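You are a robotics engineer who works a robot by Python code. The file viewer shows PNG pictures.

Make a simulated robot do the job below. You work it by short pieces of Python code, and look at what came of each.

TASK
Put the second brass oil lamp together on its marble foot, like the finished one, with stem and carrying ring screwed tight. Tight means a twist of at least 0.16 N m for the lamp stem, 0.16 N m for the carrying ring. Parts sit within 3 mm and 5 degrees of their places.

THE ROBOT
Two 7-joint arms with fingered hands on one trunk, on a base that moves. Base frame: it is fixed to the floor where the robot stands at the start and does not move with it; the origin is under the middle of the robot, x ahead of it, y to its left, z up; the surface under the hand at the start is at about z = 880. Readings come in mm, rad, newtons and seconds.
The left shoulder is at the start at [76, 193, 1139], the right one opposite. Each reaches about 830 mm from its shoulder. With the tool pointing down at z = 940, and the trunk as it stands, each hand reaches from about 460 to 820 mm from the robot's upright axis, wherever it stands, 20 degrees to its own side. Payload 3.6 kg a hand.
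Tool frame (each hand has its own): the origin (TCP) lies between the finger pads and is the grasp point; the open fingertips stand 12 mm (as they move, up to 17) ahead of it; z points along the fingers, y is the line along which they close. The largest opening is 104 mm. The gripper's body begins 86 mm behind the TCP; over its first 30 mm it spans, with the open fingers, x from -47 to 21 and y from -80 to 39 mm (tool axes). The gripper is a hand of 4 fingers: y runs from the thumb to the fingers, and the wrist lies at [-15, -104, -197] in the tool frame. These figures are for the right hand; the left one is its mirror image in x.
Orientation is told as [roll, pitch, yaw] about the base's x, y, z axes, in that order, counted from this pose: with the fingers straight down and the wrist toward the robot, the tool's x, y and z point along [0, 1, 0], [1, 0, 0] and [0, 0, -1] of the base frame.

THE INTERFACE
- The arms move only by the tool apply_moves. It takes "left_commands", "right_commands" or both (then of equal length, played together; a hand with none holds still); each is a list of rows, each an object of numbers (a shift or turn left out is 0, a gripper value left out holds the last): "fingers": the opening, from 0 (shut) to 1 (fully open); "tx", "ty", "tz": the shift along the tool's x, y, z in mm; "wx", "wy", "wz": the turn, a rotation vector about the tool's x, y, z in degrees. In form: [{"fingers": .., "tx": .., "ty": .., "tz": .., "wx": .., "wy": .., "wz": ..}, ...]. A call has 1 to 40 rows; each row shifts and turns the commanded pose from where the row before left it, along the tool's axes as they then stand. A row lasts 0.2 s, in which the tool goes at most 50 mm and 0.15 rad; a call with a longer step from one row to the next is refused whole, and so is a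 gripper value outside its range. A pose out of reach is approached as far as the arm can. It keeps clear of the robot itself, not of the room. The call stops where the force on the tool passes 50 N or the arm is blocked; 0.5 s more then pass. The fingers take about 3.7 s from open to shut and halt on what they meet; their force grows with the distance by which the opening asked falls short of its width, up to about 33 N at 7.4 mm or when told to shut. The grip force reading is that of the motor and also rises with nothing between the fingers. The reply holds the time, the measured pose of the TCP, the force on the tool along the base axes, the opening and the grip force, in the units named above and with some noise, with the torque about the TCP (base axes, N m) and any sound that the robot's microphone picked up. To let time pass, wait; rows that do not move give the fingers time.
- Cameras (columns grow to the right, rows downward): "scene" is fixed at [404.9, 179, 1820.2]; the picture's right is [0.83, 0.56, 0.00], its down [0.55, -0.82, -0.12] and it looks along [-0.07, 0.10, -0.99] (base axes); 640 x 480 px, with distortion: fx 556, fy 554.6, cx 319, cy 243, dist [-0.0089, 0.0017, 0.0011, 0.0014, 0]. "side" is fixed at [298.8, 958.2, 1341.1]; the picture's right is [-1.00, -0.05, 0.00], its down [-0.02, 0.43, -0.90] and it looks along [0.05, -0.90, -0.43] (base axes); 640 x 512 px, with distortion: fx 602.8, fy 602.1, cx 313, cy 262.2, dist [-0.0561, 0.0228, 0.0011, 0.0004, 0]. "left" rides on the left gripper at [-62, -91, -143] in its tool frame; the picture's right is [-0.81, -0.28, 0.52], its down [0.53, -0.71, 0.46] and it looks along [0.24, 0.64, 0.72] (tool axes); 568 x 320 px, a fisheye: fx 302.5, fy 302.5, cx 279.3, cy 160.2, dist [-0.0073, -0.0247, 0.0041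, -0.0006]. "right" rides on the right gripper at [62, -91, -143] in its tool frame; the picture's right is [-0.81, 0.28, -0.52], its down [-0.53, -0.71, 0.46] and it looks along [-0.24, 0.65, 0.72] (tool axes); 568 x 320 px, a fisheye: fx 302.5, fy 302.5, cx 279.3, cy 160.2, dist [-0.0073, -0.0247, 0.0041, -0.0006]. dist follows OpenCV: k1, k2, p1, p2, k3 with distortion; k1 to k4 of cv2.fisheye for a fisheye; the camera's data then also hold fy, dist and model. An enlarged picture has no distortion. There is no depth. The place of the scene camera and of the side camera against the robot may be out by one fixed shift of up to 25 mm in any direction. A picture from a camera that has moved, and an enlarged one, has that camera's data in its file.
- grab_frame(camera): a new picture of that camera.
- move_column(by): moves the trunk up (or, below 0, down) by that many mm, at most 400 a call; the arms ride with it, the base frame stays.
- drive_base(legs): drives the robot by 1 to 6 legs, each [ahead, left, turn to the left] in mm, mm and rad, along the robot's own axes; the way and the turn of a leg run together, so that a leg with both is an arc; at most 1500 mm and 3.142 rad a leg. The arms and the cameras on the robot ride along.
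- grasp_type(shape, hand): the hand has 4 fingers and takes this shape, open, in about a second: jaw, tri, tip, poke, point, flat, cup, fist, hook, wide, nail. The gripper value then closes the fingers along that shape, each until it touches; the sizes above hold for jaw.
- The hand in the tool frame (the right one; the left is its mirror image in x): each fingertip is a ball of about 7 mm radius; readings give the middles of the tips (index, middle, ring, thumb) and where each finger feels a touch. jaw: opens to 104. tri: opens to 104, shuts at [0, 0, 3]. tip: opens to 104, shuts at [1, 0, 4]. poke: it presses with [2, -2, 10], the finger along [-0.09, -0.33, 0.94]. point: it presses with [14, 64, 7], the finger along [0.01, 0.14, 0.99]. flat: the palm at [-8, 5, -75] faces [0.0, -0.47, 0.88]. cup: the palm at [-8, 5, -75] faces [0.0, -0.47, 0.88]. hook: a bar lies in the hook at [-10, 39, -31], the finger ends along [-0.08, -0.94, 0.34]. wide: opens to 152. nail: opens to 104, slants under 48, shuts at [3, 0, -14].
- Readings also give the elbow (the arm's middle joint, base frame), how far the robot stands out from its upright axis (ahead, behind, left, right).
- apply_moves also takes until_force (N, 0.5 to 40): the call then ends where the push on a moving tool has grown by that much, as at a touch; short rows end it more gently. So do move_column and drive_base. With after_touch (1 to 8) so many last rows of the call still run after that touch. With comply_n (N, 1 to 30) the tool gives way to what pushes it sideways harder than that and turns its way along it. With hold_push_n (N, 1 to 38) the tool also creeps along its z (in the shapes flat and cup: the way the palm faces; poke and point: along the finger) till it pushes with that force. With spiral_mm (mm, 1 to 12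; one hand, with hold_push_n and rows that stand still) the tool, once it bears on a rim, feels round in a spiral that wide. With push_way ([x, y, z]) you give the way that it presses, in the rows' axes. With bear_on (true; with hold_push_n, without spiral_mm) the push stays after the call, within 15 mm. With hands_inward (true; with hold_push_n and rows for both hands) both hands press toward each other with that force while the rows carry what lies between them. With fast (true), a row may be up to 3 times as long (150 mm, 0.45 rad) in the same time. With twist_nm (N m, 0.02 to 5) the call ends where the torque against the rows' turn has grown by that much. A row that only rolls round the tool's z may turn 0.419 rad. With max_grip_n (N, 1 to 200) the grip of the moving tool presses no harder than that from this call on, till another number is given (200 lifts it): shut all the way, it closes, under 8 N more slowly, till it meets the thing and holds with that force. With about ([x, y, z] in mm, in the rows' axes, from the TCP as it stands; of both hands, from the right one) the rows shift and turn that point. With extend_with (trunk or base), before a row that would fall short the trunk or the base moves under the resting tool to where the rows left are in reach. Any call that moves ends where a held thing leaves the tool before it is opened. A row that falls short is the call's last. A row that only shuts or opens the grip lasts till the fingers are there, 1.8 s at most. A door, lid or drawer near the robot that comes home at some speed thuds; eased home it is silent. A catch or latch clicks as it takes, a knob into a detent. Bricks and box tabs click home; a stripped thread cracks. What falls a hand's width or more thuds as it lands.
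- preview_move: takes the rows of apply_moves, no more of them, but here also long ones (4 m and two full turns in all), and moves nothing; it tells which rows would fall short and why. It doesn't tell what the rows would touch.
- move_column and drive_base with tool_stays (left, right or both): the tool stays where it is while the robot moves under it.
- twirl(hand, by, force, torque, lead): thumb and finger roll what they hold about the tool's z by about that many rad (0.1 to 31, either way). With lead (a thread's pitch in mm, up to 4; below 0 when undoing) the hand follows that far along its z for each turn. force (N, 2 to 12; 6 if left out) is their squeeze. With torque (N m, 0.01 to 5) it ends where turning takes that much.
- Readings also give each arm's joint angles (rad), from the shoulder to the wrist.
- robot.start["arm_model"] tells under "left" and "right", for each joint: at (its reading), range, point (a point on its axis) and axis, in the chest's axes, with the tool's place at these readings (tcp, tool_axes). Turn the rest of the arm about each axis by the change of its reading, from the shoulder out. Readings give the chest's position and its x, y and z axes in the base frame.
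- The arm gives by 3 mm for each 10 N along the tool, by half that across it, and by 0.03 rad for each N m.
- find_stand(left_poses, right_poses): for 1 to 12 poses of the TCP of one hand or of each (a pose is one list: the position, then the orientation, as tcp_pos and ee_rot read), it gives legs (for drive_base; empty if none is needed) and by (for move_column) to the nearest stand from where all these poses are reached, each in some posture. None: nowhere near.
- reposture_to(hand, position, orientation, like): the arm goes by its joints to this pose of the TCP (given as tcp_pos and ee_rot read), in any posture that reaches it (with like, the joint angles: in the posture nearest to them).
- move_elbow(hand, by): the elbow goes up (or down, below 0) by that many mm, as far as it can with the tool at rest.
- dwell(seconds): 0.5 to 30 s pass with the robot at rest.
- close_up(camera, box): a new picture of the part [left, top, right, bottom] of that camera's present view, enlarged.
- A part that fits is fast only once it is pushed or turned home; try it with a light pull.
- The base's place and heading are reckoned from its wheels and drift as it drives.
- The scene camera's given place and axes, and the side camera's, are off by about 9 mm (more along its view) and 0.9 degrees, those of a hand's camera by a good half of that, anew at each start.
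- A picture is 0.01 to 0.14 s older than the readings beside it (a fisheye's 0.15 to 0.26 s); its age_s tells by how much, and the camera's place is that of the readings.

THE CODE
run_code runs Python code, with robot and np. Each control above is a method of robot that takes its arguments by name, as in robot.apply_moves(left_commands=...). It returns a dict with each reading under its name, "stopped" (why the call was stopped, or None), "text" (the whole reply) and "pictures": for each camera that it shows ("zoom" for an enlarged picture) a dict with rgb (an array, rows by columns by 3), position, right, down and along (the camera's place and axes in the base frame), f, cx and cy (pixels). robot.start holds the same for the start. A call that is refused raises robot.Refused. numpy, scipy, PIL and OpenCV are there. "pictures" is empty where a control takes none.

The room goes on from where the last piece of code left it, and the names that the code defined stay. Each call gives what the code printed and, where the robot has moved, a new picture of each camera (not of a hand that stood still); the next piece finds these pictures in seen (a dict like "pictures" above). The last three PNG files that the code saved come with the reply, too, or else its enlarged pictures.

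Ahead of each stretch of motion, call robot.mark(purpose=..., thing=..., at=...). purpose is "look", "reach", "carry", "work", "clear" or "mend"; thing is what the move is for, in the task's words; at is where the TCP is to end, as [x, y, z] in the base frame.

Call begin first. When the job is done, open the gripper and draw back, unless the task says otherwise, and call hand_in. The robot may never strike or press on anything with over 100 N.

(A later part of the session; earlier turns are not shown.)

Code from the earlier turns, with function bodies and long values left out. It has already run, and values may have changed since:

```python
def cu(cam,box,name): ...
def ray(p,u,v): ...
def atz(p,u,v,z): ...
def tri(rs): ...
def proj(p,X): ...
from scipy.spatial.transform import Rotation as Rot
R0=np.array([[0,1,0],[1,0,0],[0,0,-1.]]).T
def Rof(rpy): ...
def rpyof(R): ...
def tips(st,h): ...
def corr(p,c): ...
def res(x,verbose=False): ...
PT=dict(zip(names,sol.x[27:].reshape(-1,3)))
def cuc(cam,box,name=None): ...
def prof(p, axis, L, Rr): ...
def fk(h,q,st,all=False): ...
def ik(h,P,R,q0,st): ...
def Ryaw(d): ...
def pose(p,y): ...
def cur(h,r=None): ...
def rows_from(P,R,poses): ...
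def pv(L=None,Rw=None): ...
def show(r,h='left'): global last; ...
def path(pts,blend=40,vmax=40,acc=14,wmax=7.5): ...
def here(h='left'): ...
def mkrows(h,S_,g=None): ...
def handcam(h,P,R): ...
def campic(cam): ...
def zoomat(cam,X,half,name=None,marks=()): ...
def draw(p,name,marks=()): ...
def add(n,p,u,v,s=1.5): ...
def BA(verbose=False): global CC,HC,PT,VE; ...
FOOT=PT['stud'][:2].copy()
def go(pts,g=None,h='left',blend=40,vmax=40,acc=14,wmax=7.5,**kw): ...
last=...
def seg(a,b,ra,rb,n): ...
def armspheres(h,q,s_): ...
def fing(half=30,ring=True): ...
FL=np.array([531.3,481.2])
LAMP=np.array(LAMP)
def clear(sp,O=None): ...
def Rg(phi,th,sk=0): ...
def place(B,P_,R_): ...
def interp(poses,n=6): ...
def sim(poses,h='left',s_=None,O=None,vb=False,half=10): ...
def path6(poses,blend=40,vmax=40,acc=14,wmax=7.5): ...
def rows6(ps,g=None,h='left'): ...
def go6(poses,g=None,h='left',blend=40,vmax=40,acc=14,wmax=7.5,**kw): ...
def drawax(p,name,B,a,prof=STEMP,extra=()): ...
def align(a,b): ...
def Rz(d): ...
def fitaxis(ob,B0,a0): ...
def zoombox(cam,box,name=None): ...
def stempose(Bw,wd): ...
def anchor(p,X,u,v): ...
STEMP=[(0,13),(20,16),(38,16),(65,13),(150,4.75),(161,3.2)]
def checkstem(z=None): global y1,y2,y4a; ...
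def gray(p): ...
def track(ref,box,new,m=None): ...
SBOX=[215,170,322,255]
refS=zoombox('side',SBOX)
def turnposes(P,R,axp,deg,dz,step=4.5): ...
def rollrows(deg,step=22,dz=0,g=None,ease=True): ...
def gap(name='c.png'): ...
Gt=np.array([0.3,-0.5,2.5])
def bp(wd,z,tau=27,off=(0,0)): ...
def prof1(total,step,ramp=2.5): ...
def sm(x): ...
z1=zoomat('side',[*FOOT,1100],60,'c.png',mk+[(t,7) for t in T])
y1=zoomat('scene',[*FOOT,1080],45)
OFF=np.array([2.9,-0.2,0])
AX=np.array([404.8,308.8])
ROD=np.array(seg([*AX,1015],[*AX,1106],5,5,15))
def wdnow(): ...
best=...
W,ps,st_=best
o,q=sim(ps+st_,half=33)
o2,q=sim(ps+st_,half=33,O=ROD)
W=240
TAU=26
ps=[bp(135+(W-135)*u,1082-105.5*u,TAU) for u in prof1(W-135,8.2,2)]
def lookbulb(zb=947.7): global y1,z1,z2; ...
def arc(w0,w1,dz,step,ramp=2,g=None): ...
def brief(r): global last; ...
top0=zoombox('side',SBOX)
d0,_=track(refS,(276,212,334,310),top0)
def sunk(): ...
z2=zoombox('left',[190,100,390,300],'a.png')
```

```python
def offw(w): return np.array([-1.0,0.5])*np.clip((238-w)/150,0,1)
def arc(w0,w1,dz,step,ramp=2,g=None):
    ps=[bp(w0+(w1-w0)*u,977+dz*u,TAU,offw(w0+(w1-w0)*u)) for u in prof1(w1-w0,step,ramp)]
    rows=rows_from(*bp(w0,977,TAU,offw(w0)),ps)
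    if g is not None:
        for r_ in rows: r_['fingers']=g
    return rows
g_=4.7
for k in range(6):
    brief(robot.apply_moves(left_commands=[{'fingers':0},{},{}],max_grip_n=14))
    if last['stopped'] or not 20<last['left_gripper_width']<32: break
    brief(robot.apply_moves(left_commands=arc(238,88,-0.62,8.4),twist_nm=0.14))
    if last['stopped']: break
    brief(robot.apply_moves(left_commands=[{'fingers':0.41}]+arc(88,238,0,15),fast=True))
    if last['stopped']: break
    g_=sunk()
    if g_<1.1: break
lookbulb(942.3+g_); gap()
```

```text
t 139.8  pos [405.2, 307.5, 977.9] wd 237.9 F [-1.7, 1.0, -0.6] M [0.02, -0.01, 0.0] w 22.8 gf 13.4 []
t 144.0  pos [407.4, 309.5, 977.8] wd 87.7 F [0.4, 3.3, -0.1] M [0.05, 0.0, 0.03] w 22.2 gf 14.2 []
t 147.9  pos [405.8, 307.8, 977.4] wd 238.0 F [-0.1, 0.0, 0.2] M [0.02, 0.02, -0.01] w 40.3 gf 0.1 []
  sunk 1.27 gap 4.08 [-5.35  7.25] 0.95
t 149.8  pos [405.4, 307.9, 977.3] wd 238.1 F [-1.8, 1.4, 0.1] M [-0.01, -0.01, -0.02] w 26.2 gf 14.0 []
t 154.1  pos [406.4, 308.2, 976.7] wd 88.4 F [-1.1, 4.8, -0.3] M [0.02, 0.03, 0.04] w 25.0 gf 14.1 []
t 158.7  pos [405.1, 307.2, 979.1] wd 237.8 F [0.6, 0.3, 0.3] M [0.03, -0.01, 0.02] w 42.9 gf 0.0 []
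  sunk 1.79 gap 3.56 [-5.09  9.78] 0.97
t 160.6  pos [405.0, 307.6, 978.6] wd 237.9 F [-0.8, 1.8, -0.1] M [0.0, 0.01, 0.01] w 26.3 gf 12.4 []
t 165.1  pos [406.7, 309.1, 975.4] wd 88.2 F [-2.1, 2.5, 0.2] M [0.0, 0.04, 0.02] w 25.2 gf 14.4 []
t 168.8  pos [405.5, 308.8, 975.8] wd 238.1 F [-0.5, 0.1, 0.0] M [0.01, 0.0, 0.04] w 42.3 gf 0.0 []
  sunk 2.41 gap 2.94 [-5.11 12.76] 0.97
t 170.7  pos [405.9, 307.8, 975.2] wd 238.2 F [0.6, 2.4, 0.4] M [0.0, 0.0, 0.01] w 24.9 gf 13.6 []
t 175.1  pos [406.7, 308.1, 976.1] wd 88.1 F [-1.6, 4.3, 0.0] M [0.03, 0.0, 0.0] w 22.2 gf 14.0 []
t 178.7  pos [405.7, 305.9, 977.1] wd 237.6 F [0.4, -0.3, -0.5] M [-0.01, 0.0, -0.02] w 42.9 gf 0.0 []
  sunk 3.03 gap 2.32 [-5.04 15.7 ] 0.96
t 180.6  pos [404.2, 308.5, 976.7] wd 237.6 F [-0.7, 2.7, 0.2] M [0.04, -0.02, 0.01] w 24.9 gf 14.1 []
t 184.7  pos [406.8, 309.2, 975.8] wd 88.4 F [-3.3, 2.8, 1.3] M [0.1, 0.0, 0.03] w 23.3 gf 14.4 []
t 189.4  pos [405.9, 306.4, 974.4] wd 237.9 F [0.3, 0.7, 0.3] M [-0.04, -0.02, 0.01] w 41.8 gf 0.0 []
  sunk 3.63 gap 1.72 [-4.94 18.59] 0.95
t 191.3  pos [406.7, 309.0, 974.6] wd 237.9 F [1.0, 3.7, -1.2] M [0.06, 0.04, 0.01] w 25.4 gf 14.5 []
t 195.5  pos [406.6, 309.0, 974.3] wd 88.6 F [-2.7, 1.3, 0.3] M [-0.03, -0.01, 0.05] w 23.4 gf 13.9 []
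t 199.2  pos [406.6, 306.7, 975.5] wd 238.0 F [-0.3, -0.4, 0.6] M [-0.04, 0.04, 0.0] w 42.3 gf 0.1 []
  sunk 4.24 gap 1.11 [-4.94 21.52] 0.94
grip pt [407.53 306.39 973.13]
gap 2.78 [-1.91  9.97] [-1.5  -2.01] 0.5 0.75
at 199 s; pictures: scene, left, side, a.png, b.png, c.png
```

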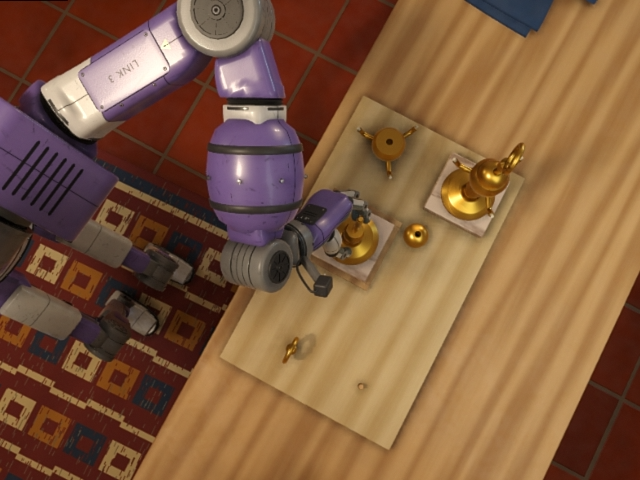

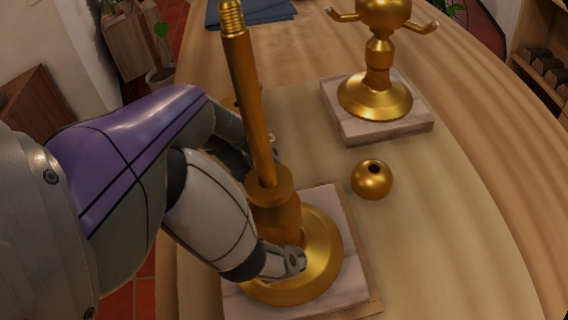

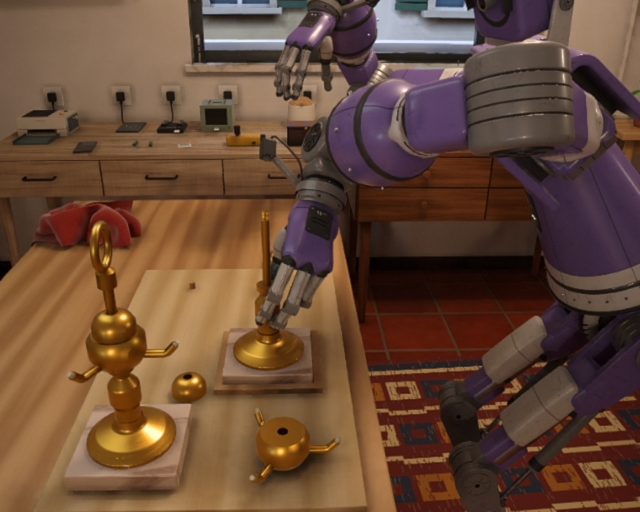

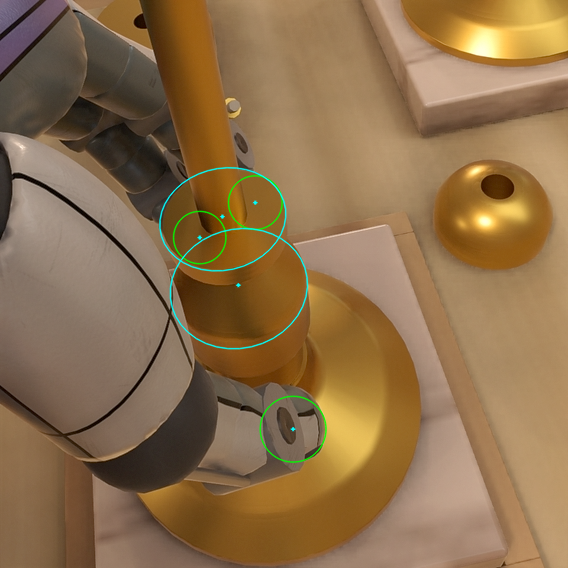

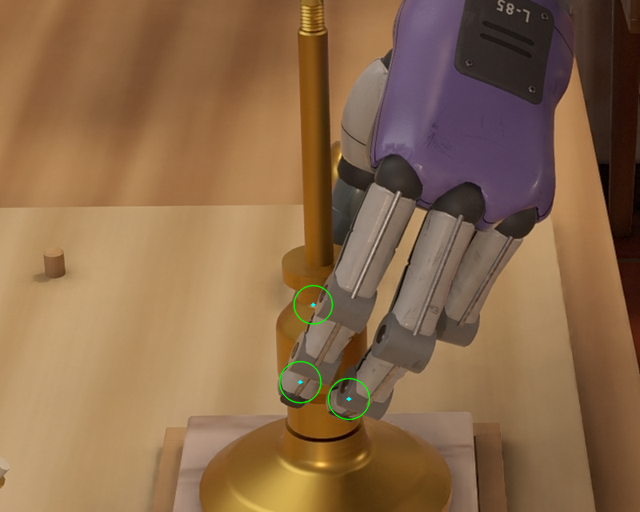

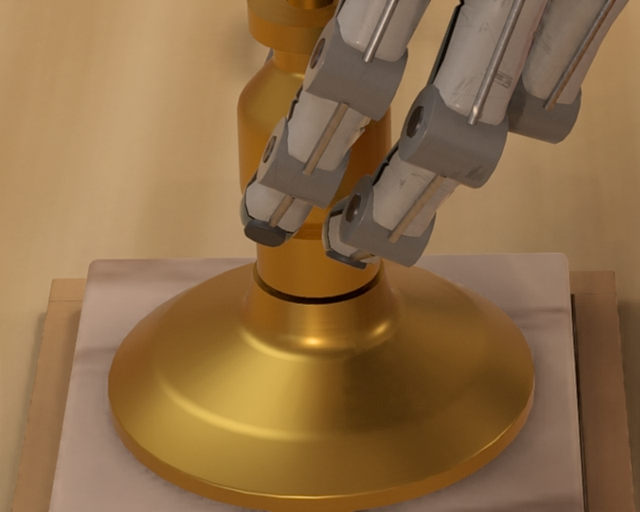

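```python
P,R=cur('left')
brief(robot.apply_moves(left_commands=rows6([(P+[-0.3,0.8,-0.3],R)],0.0)+[{'fingers':0},{},{}],max_grip_n=14))
brief(robot.apply_moves(left_commands=arc(238,88,-0.62,8.0),twist_nm=0.14))
if not last['stopped']:
    brief(robot.apply_moves(left_commands=[{'fingers':0.41}]+arc(88,238,0,15),fast=True))
    g_=sunk(); gap('a.png')
    brief(robot.apply_moves(left_commands=[{'fingers':0},{},{},{},{}],max_grip_n=20))
    show(robot.apply_moves(left_commands=arc(238,88,-0.62,4.0),twist_nm=0.14)); print(wdnow())
gap()
z2=zoombox('left',[190,100,390,300],'b.png')
```

```text
t 200.9  pos [405.4, 307.9, 974.8] wd 237.9 F [0.2, 1.6, 0.1] M [0.0, 0.02, 0.02] w 25.4 gf 10.0 []
t 205.4  pos [405.8, 308.1, 973.0] wd 88.1 F [-2.7, 3.0, -0.4] M [0.05, 0.01, 0.02] w 23.4 gf 14.0 []
t 209.0  pos [405.0, 308.7, 974.4] wd 237.9 F [0.1, -0.4, -0.2] M [0.01, 0.04, 0.01] w 42.0 gf 0.2 []
  sunk 4.86 gap 0.49 [-5.16 24.49] 0.94
gap 0.68 [-1.49 18.83] [-1.52 -2.08] 0.52 0.75
t 211.0  pos [405.4, 308.4, 974.1] wd 238.0 F [1.6, 0.0, 0.8] M [0.0, 0.01, -0.03] w 22.4 gf 19.9 []
t 219.2 stopped: stopped in row 38 (left hand): the torque grew by the amount asked; the commanded pose is now the measured one
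 pos [405.3, 309.9, 972.5] rpy [-25.21  -0.52 -42.4 ] F [-0.1, 0.0, 0.3] M [-0.01, -0.02, 0.05] w 21.5 gf 19.9
 tips [[-9.0, 17.1, 4.0], [8.8, 18.7, 4.2], [25.9, -5.0, -65.1], [-1.1, -21.6, 3.3]]
  > left_touch: [[-6.9, 13.8, 3.0], [7.2, 14.6, 4.2], -, [-0.1, -16.0, 2.5]]
  > left joints allow a turn about the tool's z of: [1.047, -3.316]
  > stopped in row 38 (left hand): the torque grew by the amount asked; the commanded pose is now the measured one
94.87485292442042
gap -35.41 [-150.03  174.37] [-3.41  0.06] 0.42 0.59
at 219 s; pictures: scene, left, side, a.png, c.png, b.png
```

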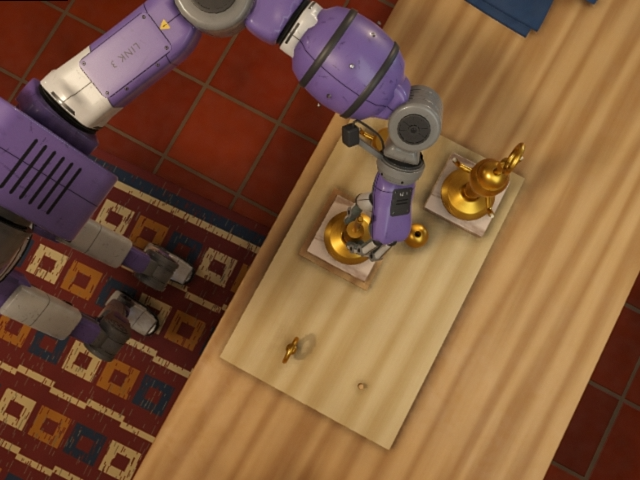

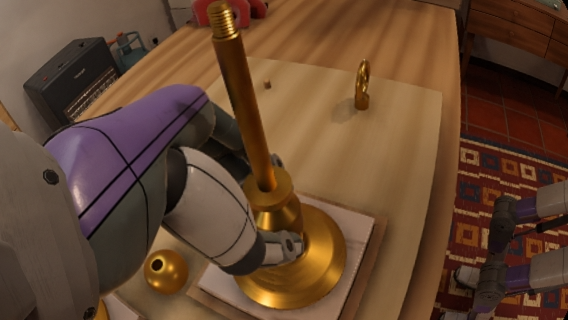

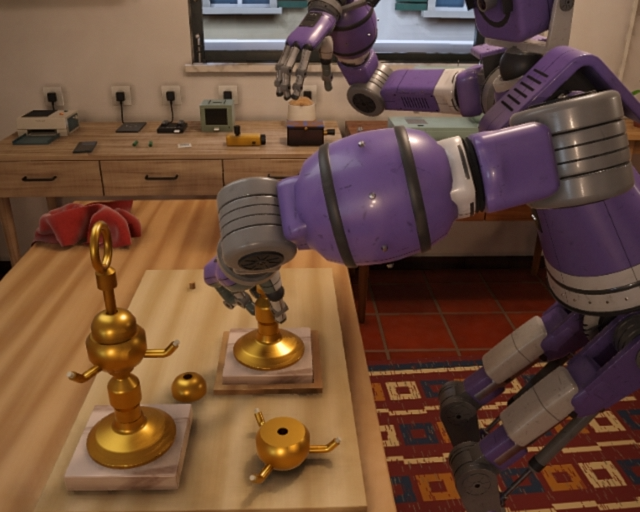

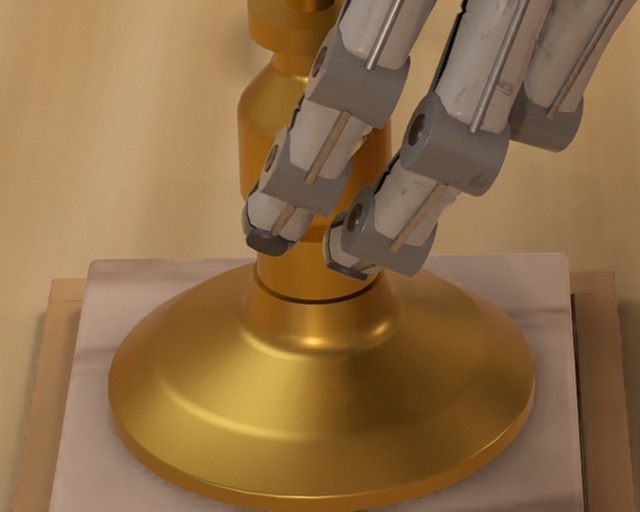

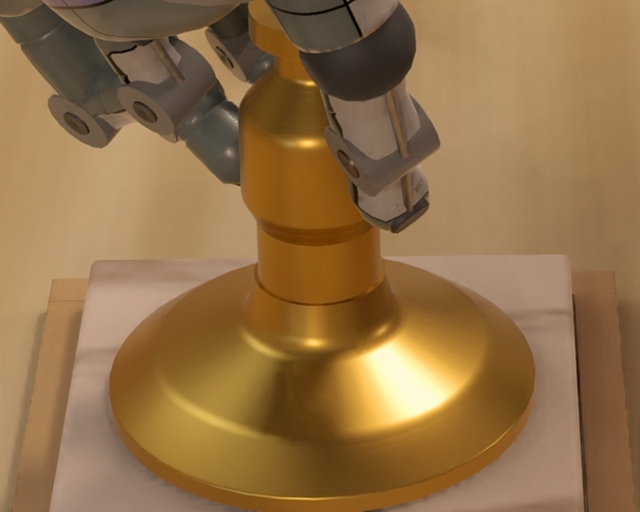

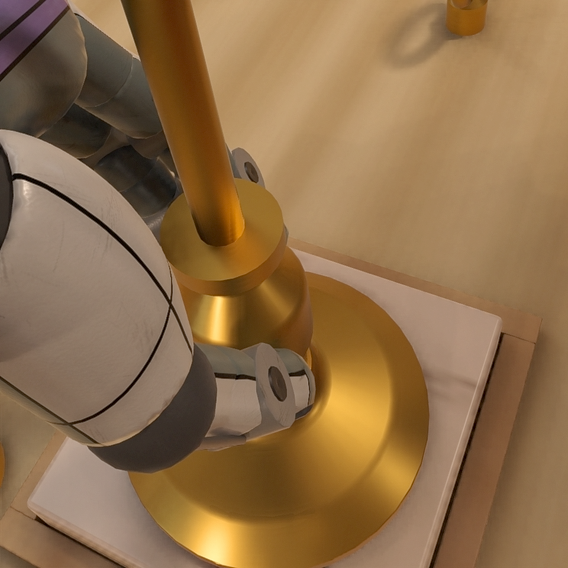

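```python
P,R=cur('left'); c=P+R@Gt
ps=turnposes(P,R,c,-15,0,step=1.7)
o,q=sim(ps,half=22);print(o.min(0))
if o[:,1].min()>22:
    show(robot.apply_moves(left_commands=rows6(ps),twist_nm=0.22)); print(wdnow())
gap()
```

```text
[   0.     31.63  122.59 1013.4 ]
t 224.1 stopped: stopped in row 9 (left hand): the torque grew by the amount asked; the commanded pose is now the measured one
 pos [404.6, 307.1, 973.5] rpy [-25.04  -0.4  -56.15] F [-3.4, -1.5, 0.9] M [0.0, 0.02, 0.22] w 20.5 gf 20.1
 tips [[-8.5, 17.8, 3.6], [8.8, 18.7, 4.2], [25.9, -5.0, -65.1], [1.3, -20.9, 2.9]]
  > left_touch: [[-6.0, 12.6, 2.9], [8.8, 15.6, 5.1], -, [1.0, -16.1, 2.8]]
  > left joints allow a turn about the tool's z of: [0.698, -3.316]
  > stopped in row 9 (left hand): the torque grew by the amount asked; the commanded pose is now the measured one
81.18328157519245
gap -34.20 [-149.6   173.16] [-7.03  4.  ] 0.4 0.57
at 224 s; pictures: scene, left, side, c.png
```

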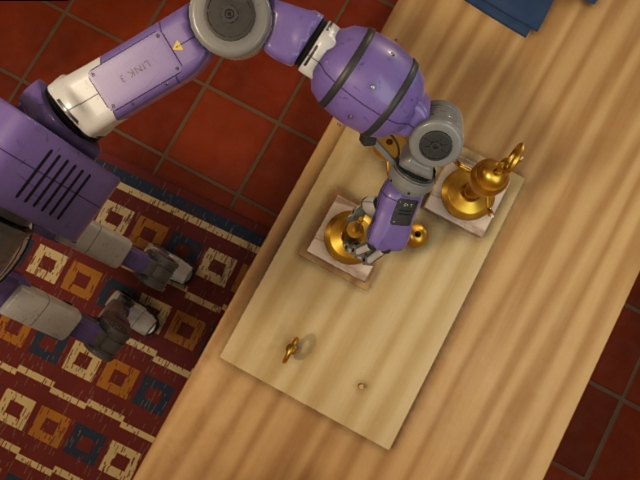

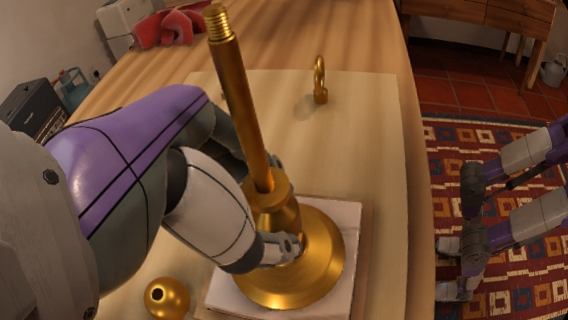

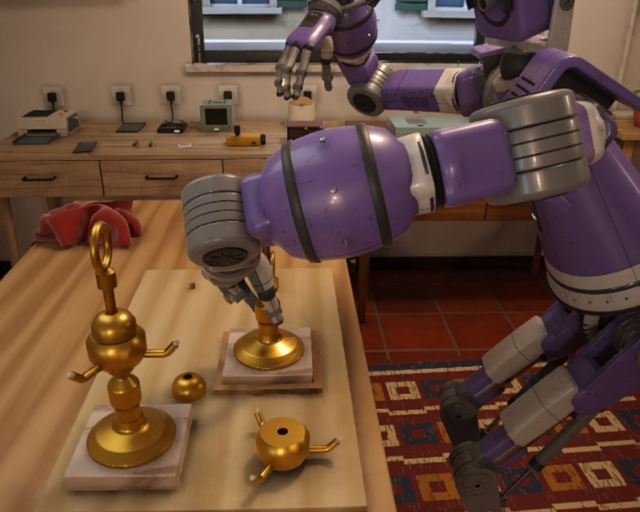

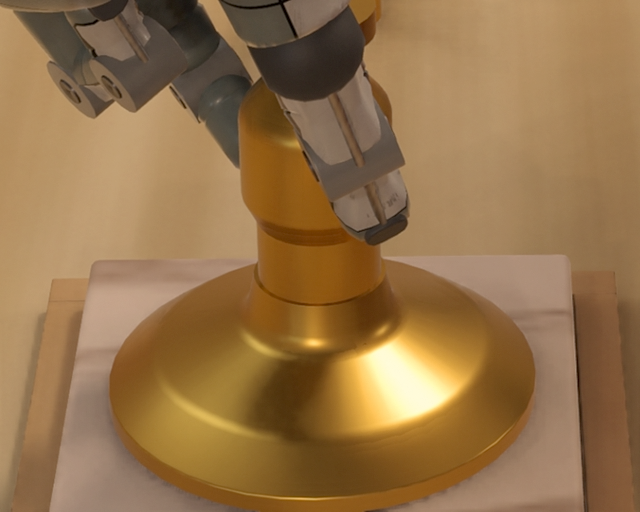

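```python
LAMP0=LAMP.copy(); LAMP[:,:3]-=OFF
def Rt(yaw,tau): return Rz(yaw)@Rot.from_euler('x',-tau,degrees=True).as_matrix()@R0
FONT=PT['font']-OFF; RF=Rt(-17,22); Ft=np.array([0.3,-0.3,3.5])
PF_=np.r_[FONT[:2],911.5]-RF@Ft
AX=np.array([405.6,308.6])
STEMO=np.array(seg([*AX,1015],[*AX,1100],5,5,15)+seg([*AX,950],[*AX,1000],16,14,6))
P,R=cur('left')
way=[(P+[14,20,8],Rt(-30,25)),(np.array([405,385,985.]),RF),(PF_+[0,0,70],RF),(PF_+[0,0,30],RF)]
ps=path6([(P,R)]+way,blend=[20,35,30],vmax=25,acc=9,wmax=8)
o,q=sim(ps+[(PF_,RF)],half=50);o2,q=sim(ps,half=50,O=STEMO);print(len(ps),o.min(0),o2.min(0),o[:,0].max())
t=pv(rows6(ps+[(PF_,RF)]));print(t)
if t.startswith('every') and o[:,1:3].min()>12:
    robot.mark(purpose='clear',thing='lamp stem',at=[405,385,985])
    show(robot.apply_moves(left_commands=[{'fingers':0.78}]))
    robot.mark(purpose='reach',thing='oil font of the lamp',at=list(map(float,PF_)))
    show(robot.apply_moves(left_commands=rows6(ps)))
    T=tips(last,'left')
    mk=[(t,7) for t in T[[0,1,3]]]+[(FONT,-5.6),(FONT,-22.9)]
    mk2=[(m[0]+OFF,m[1]) for m in mk]
    z2=zoomat('left',FONT,110,'a.png',mk);y1=zoomat('scene',FONT,55,'b.png',mk2);y2=zoomat('side',FONT,85,'c.png',mk2)
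```

```text
14 [  0.    23.98  10.73 957.49] [  0.    11.98  26.37 987.49] 0.0012626587067435732
every row is in reach
at 224 s; pictures: scene, side
```

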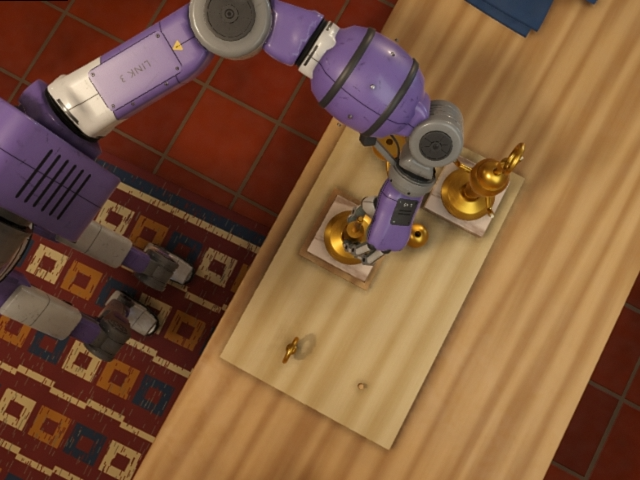

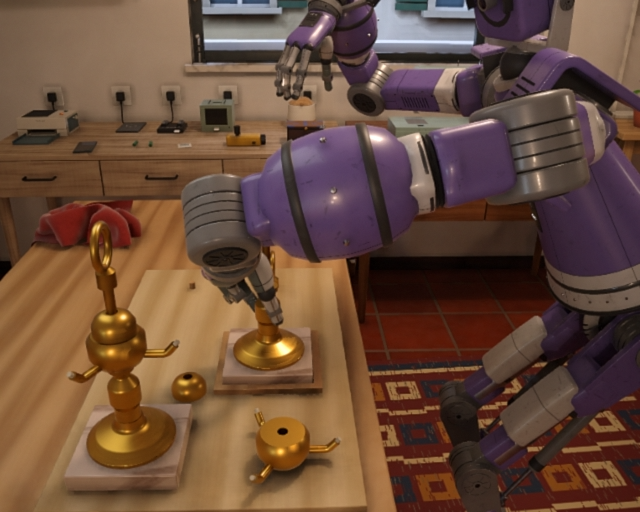

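```python
way=[(P+[4,16,4],Rt(-22,25)),(np.array([375,385,978.]),RF),(PF_+[-6,-8,52],RF),(PF_+[0,0,28],RF)]
ps=path6([(P,R)]+way,blend=[14,35,22],vmax=25,acc=9,wmax=8)
o,q=sim(ps+[(PF_,RF)],half=48);o2,q=sim(ps,half=48,O=STEMO);print(len(ps),np.round(o[:,1]),np.round(o[:,2]),np.round(o2[:,1]),np.round(o2[:,2]),sep='\n')
t=pv(rows6(ps+[(PF_,RF)]));print(t)
if t.startswith('every') and o[:,1:3].min()>15 and o2[:,1:3].min()>9:
    robot.mark(purpose='clear',thing='lamp stem',at=[375,385,978])
    show(robot.apply_moves(left_commands=[{'fingers':0.75}]))
    robot.mark(purpose='reach',thing='oil font of the lamp',at=list(map(float,PF_)))
    show(robot.apply_moves(left_commands=rows6(ps)))
    T=tips(last,'left')
    mk=[(t,7) for t in T[[0,1,3]]]+[(FONT,-5.6),(FONT,-22.9)]
    mk2=[(m[0]+OFF,m[1]) for m in mk]
    z2=zoomat('left',FONT,110,'a.png',mk);y1=zoomat('scene',FONT,55,'b.png',mk2);y2=zoomat('side',FONT,85,'c.png',mk2)
```

```text
14
[38. 47. 64. 76. 76. 70. 59. 49. 42. 40. 46. 52. 51. 51. 59.]
[125. 125. 120. 109.  99.  84.  67.  53.  41.  33.  33.  39.  44.  45.  36.]
[ 11.  13.  16.  21.  26.  34.  49.  70.  92. 116. 137. 153. 158. 159.]
[ 26.  25.  23.  21.  20.  16.  18.  34.  55.  78. 101. 120. 126. 128.]
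every row is in reach
t 225.7 stopped: None
 pos [405.2, 308.3, 973.0] rpy [-25.1   -0.34 -56.61] F [-0.5, 0.4, 0.3] M [0.01, -0.02, 0.01] w 80.7 gf 0.1
 tips [[-7.4, 46.9, 4.2], [8.7, 46.3, 3.4], [25.2, -7.2, -56.4], [0.4, -46.4, 2.7]]
  > left_mean force: [-0.79, -0.49, 0.37]
  > left joints allow a turn about the tool's z of: [0.698, -3.316]
t 228.9 stopped: None
 pos [371.1, 480.1, 942.3] rpy [-22.17   0.   -17.13] F [-0.5, 1.2, 0.5] M [0.02, 0.02, -0.01] w 80.7 gf 0.2
 tips [[-7.4, 46.9, 4.2], [8.7, 46.3, 3.4], [25.2, -7.2, -56.4], [0.4, -46.4, 2.7]]
  > left joints allow a turn about the tool's z of: [0.524, -2.967]
at 229 s; pictures: scene, left, side, a.png, b.png, c.png
```

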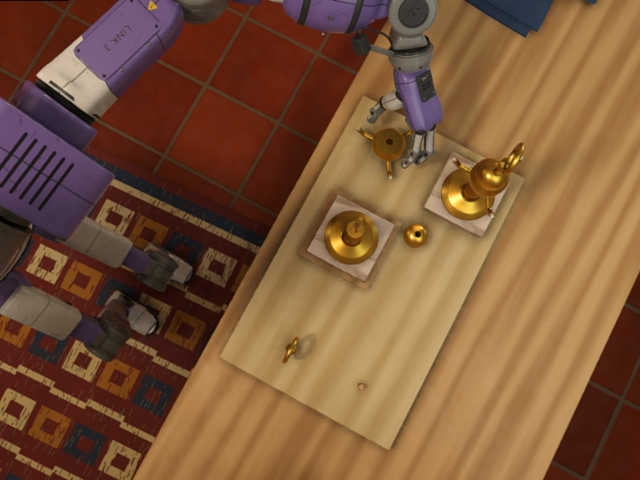

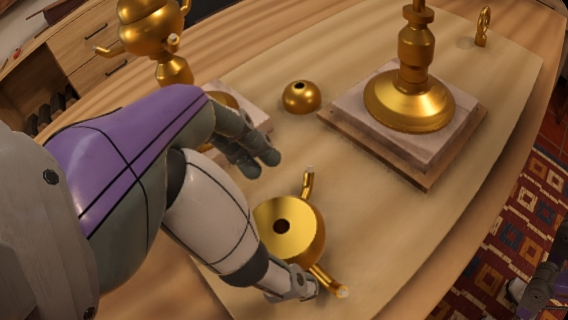

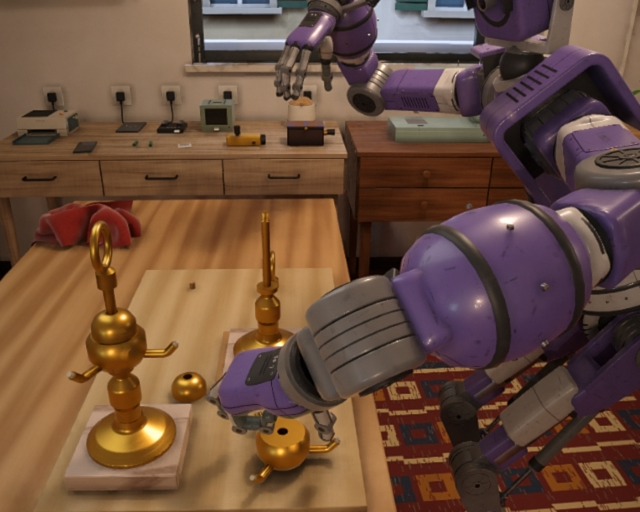

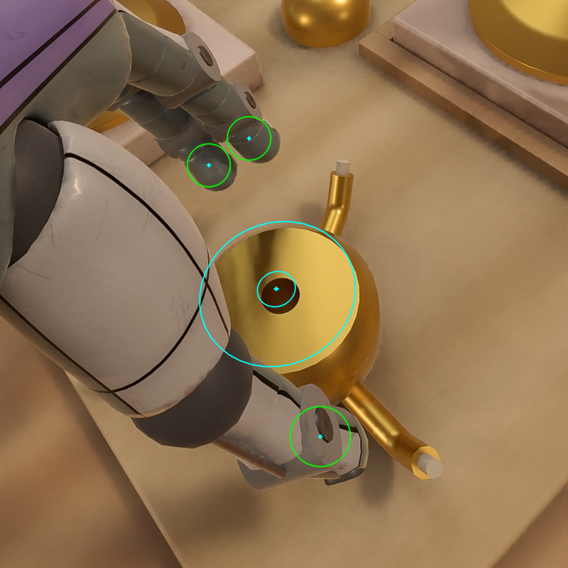

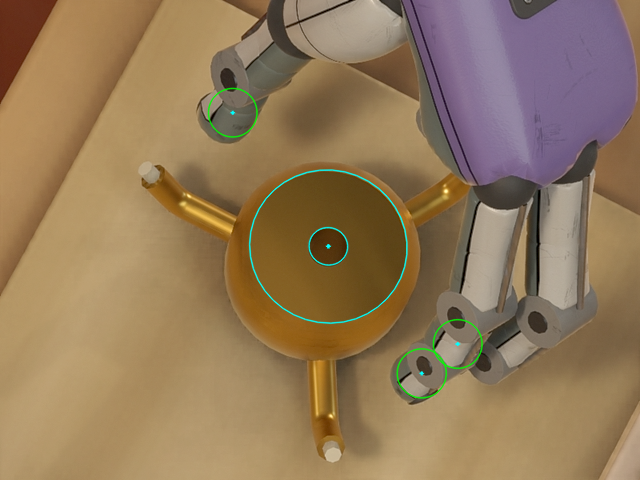

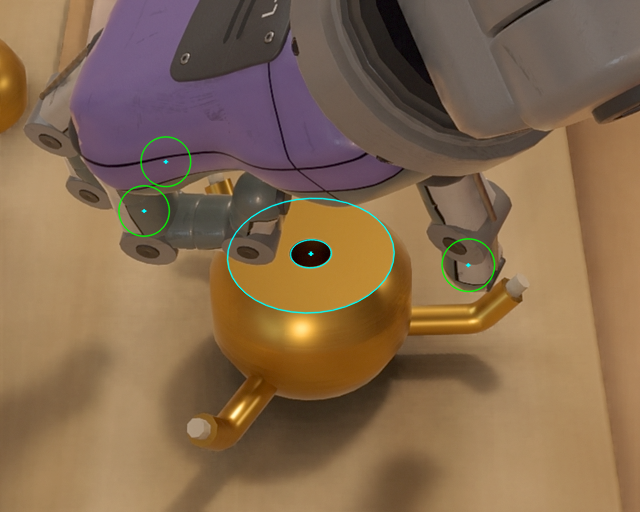

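```python
go6([(PF_+[0,0.3,0.3],RF)],vmax=8,acc=5,until_force=5)
if not last['stopped']:
    show(robot.apply_moves(left_commands=[{'fingers':0},{},{},{},{}],max_grip_n=18))
T=tips(last,'left');print(T)
mk=[(t,7) for t in T[[0,1,3]]]+[(FONT,-5.6),(FONT,-22.9)]
mk2=[(m[0]+OFF,m[1]) for m in mk]
z2=zoombox('left',[170,100,390,320]);draw(z2,'a.png',mk);y1=zoomat('scene',FONT,55,'b.png',mk2);y2=zoomat('side',FONT,85,'c.png',mk2)
```

```text
t 230.6 stopped: None
 pos [370.3, 479.3, 914.5] rpy [-22.    -0.11 -16.73] F [-0.4, 0.4, -0.1] M [0.04, 0.03, 0.0] w 80.7 gf 0.1
 tips [[-7.4, 46.9, 4.2], [8.7, 46.3, 3.4], [25.2, -7.2, -56.4], [0.4, -46.4, 2.7]]
  > left joints allow a turn about the tool's z of: [0.524, -2.967]
t 233.7 stopped: None
 pos [370.8, 479.4, 914.8] rpy [-22.    -0.11 -16.73] F [-0.1, 0.3, 0.3] M [0.02, 0.0, 0.0] w 44.7 gf 17.9
 tips [[-9.3, 27.2, 3.6], [9.4, 28.6, 4.0], [25.2, -5.3, -65.6], [-0.1, -34.8, 3.0]]
  > left_mean force: [0.05, 0.09, 0.08]
  > left_touch: [[-8.7, 22.9, 3.9], [9.2, 23.2, 3.9], -, [-0.2, -30.6, 2.7]]
  > left joints allow a turn about the tool's z of: [0.524, -2.967]
[[393.98 462.02 915.  ]
 [400.28 478.07 907.63]
 [379.43 526.87 966.17]
 [337.13 488.25 911.99]]
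at 234 s; pictures: scene, left, side, a.png, b.png, c.png
```

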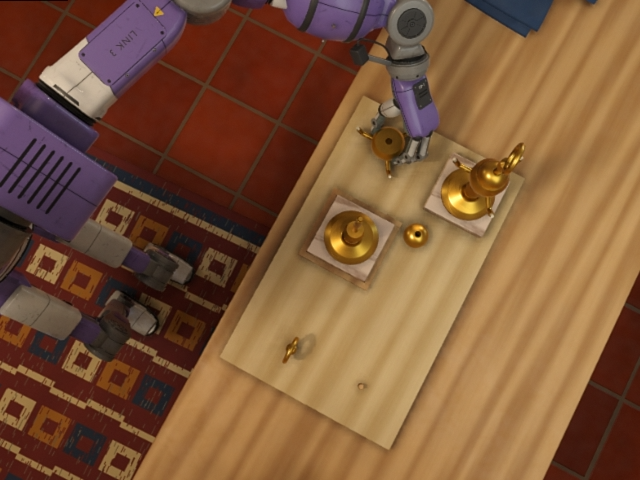

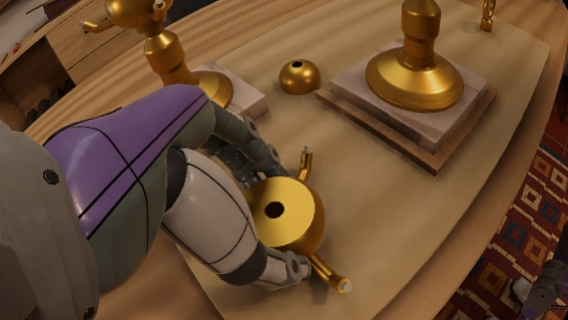

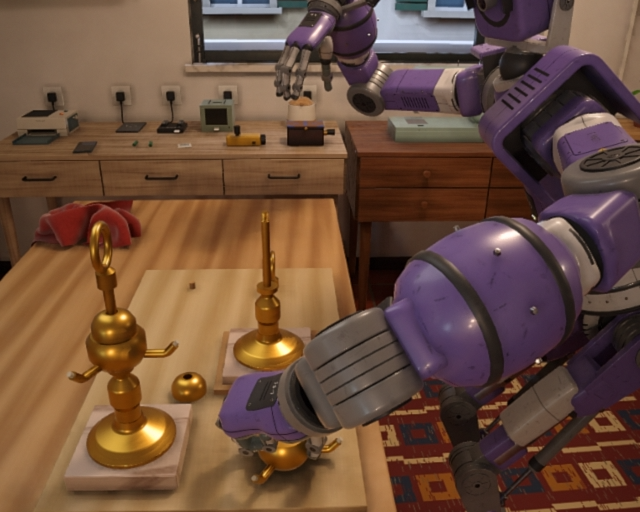

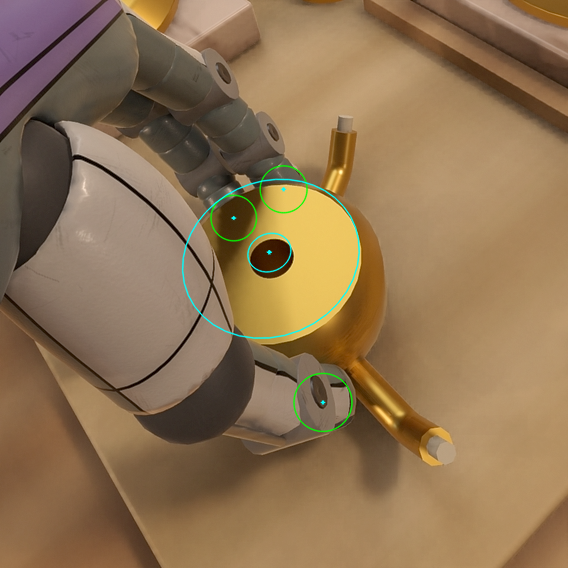

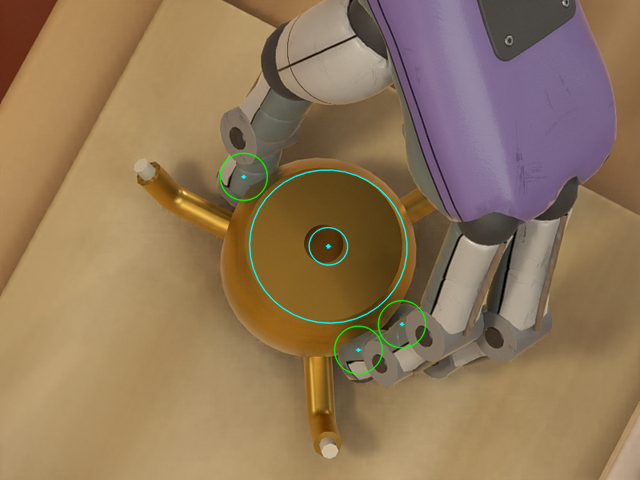

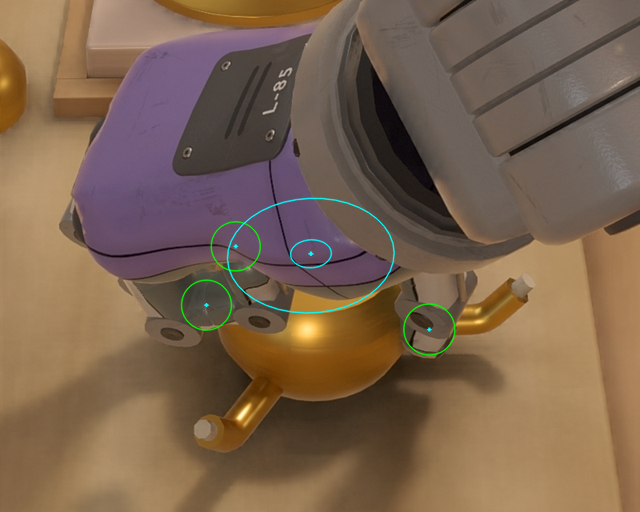

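```python
P,R=cur('left'); zf0=z2; Pg=P.copy()
Ct=R.T@(np.r_[FONT[:2]+[-1.7,0.3],890.5]-P)  # font bottom centre in tool
robot.mark(purpose='carry',thing='oil font of the lamp',at=list(map(float,np.r_[AX,1007.3]-R@Ct)))
go6([(P+[-1,0,16],R)],vmax=8,acc=4)
z2=zoombox('left',[170,100,390,320]); d,c=track(zf0,(240,228,304,290),z2); d2,c2=track(zf0,(400,410,470,475),z2); print(d,c,d2,c2)
if np.abs(np.r_[d,d2]).max()<8 and not last['stopped']:
    hov=np.r_[AX,1109]-R@Ct
    way=[(np.array([350,455,1000.]),R),(np.array([362,415,1150.]),R),(hov+[0,0,15],R),(hov,R)]
    ps=path6([cur('left')]+way,blend=[40,50,12],vmax=24,acc=6)
    o,q=sim(ps,half=33);o2,q=sim(ps+[(hov-[0,0,z],R) for z in(30,60,80,102)],half=33,O=STEMO);print(o.min(0),o2.min(0))
    t=pv(rows6(ps+[(hov-[0,0,102],R)]));print(t)
    if t.startswith('every') and o[:,1:3].min()>15: show(robot.apply_moves(left_commands=rows6(ps)))
z2=zoombox('left',[170,100,390,320],'a.png'); print(track(zf0,(240,228,304,290),z2),track(zf0,(400,410,470,475),z2))
P,R=cur('left')
y1=zoomat('scene',P,55,'b.png');y2=zoomat('side',P,70,'c.png')
```

```text
t 234.9 stopped: None
 pos [370.2, 478.9, 931.4] rpy [-22.    -0.11 -16.73] F [-0.2, 0.0, -0.5] M [0.0, -0.04, 0.01] w 44.7 gf 18.3
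 tips [[-9.3, 27.2, 3.6], [9.4, 28.6, 4.0], [25.2, -5.3, -65.6], [-0.1, -34.8, 3.0]]
  > left_touch: [[-9.1, 22.2, 3.9], [8.8, 22.4, 3.7], -, [-0.6, -30.4, 3.1]]
  > left joints allow a turn about the tool's z of: [0.524, -2.967]
[-0.74  0.75] 0.9914351105690002 [ 0.56 -0.14] 0.983494758605957
[  0.    53.63  43.8  977.76] [  0.    14.14  19.03 977.76]
every row is in reach
t 238.9 stopped: None
 pos [406.6, 311.1, 1131.5] rpy [-22.    -0.11 -16.73] F [-0.8, 0.9, -1.9] M [0.01, -0.02, -0.01] w 45.0 gf 18.6
 tips [[-9.3, 27.2, 3.6], [9.4, 28.6, 4.0], [25.2, -5.3, -65.6], [-0.1, -34.8, 3.0]]
  > left_touch: [[-8.6, 23.0, 4.4], [8.7, 22.7, 3.9], -, [0.3, -30.0, 3.0]]
  > left joints allow a turn about the tool's z of: [1.396, -2.618]
(array([-0.71,  0.79], dtype=float32), 0.9624507427215576) (array([-139.35, -174.16], dtype=float32), 0.7857953906059265)
at 239 s; pictures: scene, left, side, a.png, b.png, c.png
```

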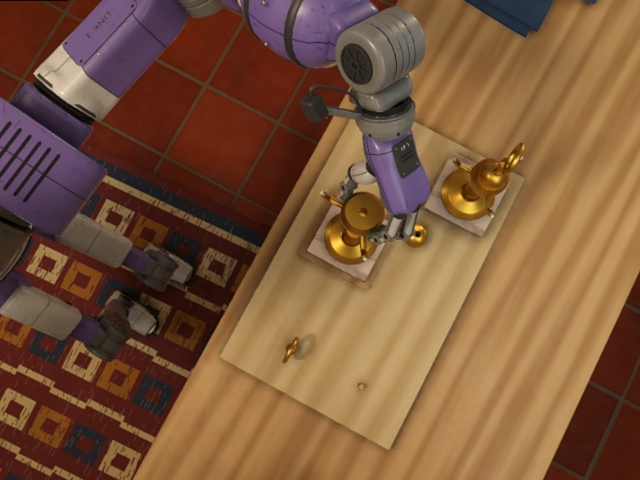

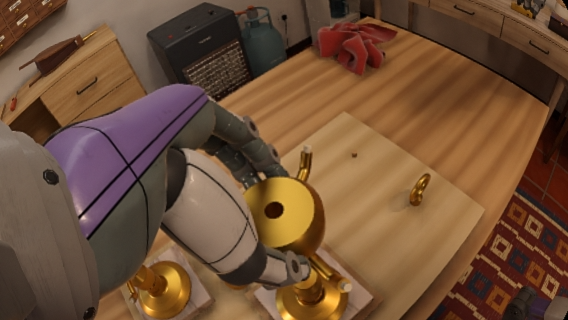

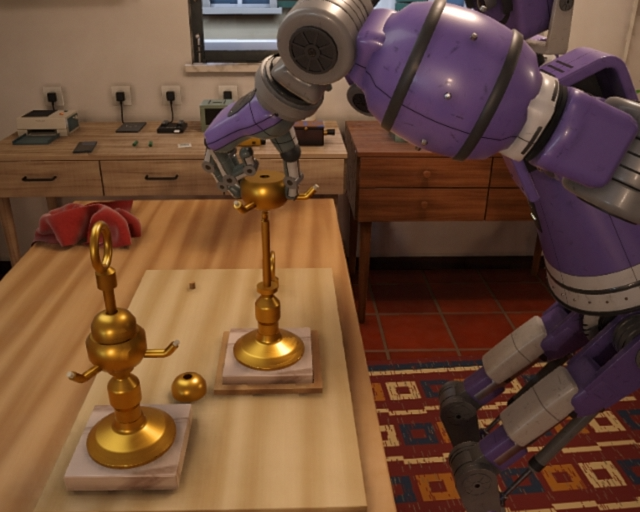

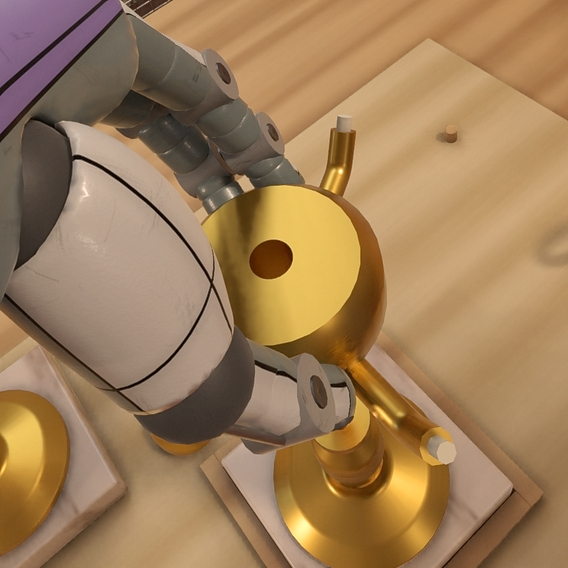

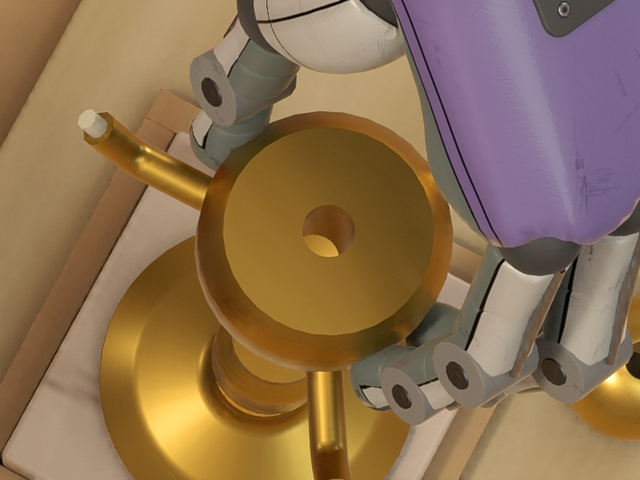

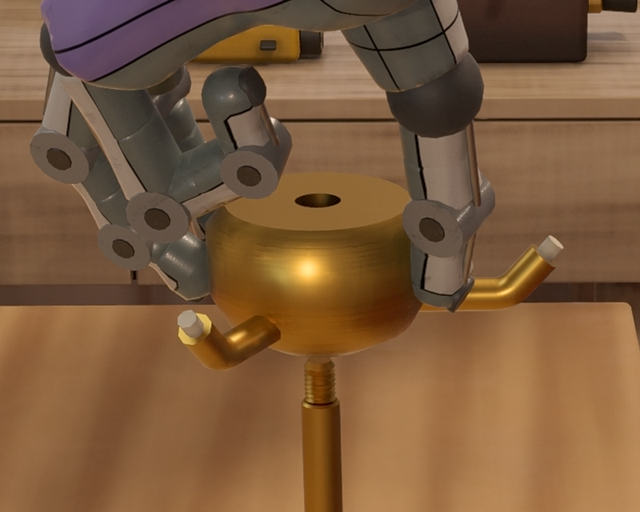

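```python
H,e=tri([ray(y1,328.5,231),ray(y2,318,200)]);print('hole',H,e)
s1_,e=tri([ray(y1,89,121),ray(y2,553,243)]);s2_=atz(y2,189,319,H[2]-13);print(s1_,e,s1_-H,np.degrees(np.arctan2(*(s1_-H)[1::-1])),PT['sp1']-PT['font'])
yy=zoomat('scene',[408.5,308.8,1103],14); 
RT_=np.array([408.6,308.9,1103.3])
draw(yy,'a.png',[(RT_,-3.2),(RT_,-4),(H,-5.6),(H-[0,0,38],-5.6)])
drawax(y2,'b.png',RT_-[0,0,161],[0,0,1],STEMP,[(H-[0,0,38],[0,0,1],[(0,5.6),(38,5.6),(38,22.9)],(255,0,255))])
drawax(y1,'c.png',RT_-[0,0,161],[0,0,1],STEMP+[(-27,46)])
for k in('fsp1','fsp2','fsp3'): v=PT[k][:2]-FL;print(np.degrees(np.arctan2(v[1],v[0])))
for a_,b_ in(('frA','frB'),('frD','frC')): v=PT[b_]-PT[a_];print(np.degrees(np.arctan2(v[1],v[0])))
```

```text
hole [ 407.16  310.96 1146.19] [0.22719961964679006, 0.22719961964677265]
[ 349.39  304.47 1134.27] [0.0814737645932783, 0.08147376459332915] [-57.77  -6.48 -11.92] -173.59501128287482 [-57.16  -6.18 -13.9 ]
-174.7805282355888
-54.121103423796896
64.78436827345823
5.790107681253224
5.368271034690661
at 239 s; pictures: a.png, b.png, c.png
```

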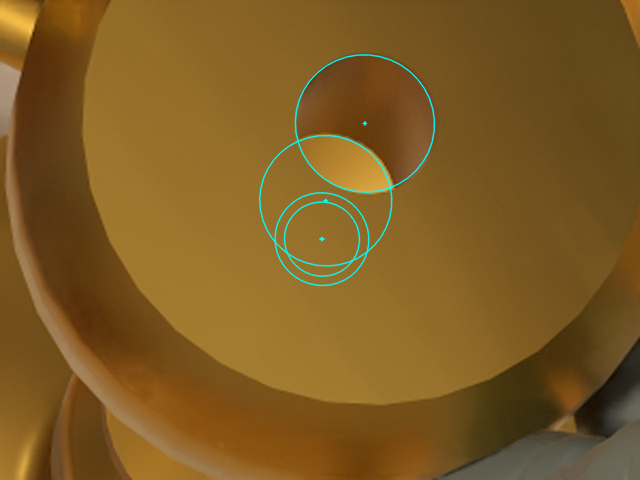

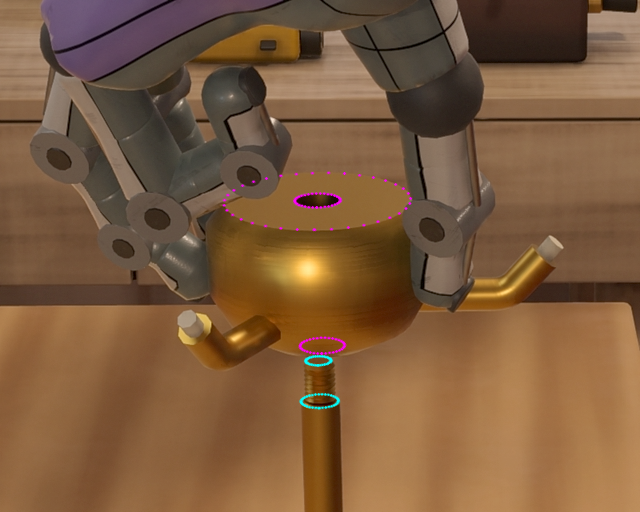

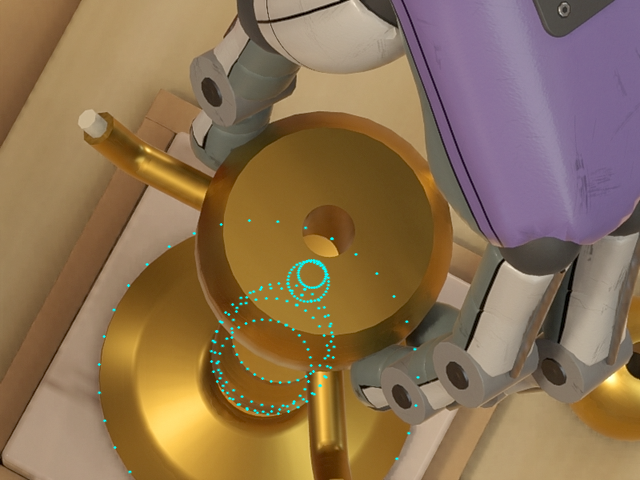

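```python
P,R=cur('left'); R=Rz(-1)@R; ROOM=np.array([408.4,308.9])
fS=y2; fC=y1; bS=zoomat; Pf0=P.copy(); H0=H.copy()
def holepos():
    global y1,y2
    P,R=cur('left'); Hp=H0+(P-Pf0)
    y1=zoomat('scene',Pf0,55);y2=zoomat('side',Pf0,70)
    d1,c1=track(fC,(235,140,425,228),y1); d2,c2=track(fS,(270,185,370,240),y2)
    Hn,e=tri([ray(y1,*(d1+[328.5,231])),ray(y2,*(d2+[318,200]))]);print('hole',Hn,'off',Hn[:2]-ROOM,'pred',Hp,round(c1,2),round(c2,2),e[0]); return Hn
ps=[(P+[0.8,-1.4,-1],R),(P+[1.2,-2.1,-2.5],R)]+[(P+[1.2,-2.1,-z],R) for z in(4,6,8,10)]
show(robot.apply_moves(left_commands=rows6(ps),until_force=3))
Hn=holepos(); draw(y1,'a.png',[(RT_,-3.2),(Hn,-5.6)]);draw(y2,'b.png',[(Hn,-5.6)])
```

```text
t 240.4 stopped: None
 pos [408.7, 307.1, 1121.6] rpy [-22.12  -0.17 -17.7 ] F [-1.2, 0.1, -1.0] M [0.0, -0.02, 0.02] w 43.6 gf 18.1
 tips [[-9.3, 27.2, 3.6], [9.4, 28.6, 4.0], [25.4, -3.4, -65.4], [1.4, -34.7, 2.9]]
  > left_touch: [[-9.1, 23.0, 3.4], [8.5, 23.0, 4.5], -, [1.1, -30.3, 2.9]]
  > left joints allow a turn about the tool's z of: [1.396, -2.618]
hole [ 408.85  308.37 1135.52] off [ 0.45 -0.53] pred [ 409.26  306.96 1136.29] 0.95 0.98 0.23654603295255544
at 240 s; pictures: scene, left, side, a.png, b.png
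```

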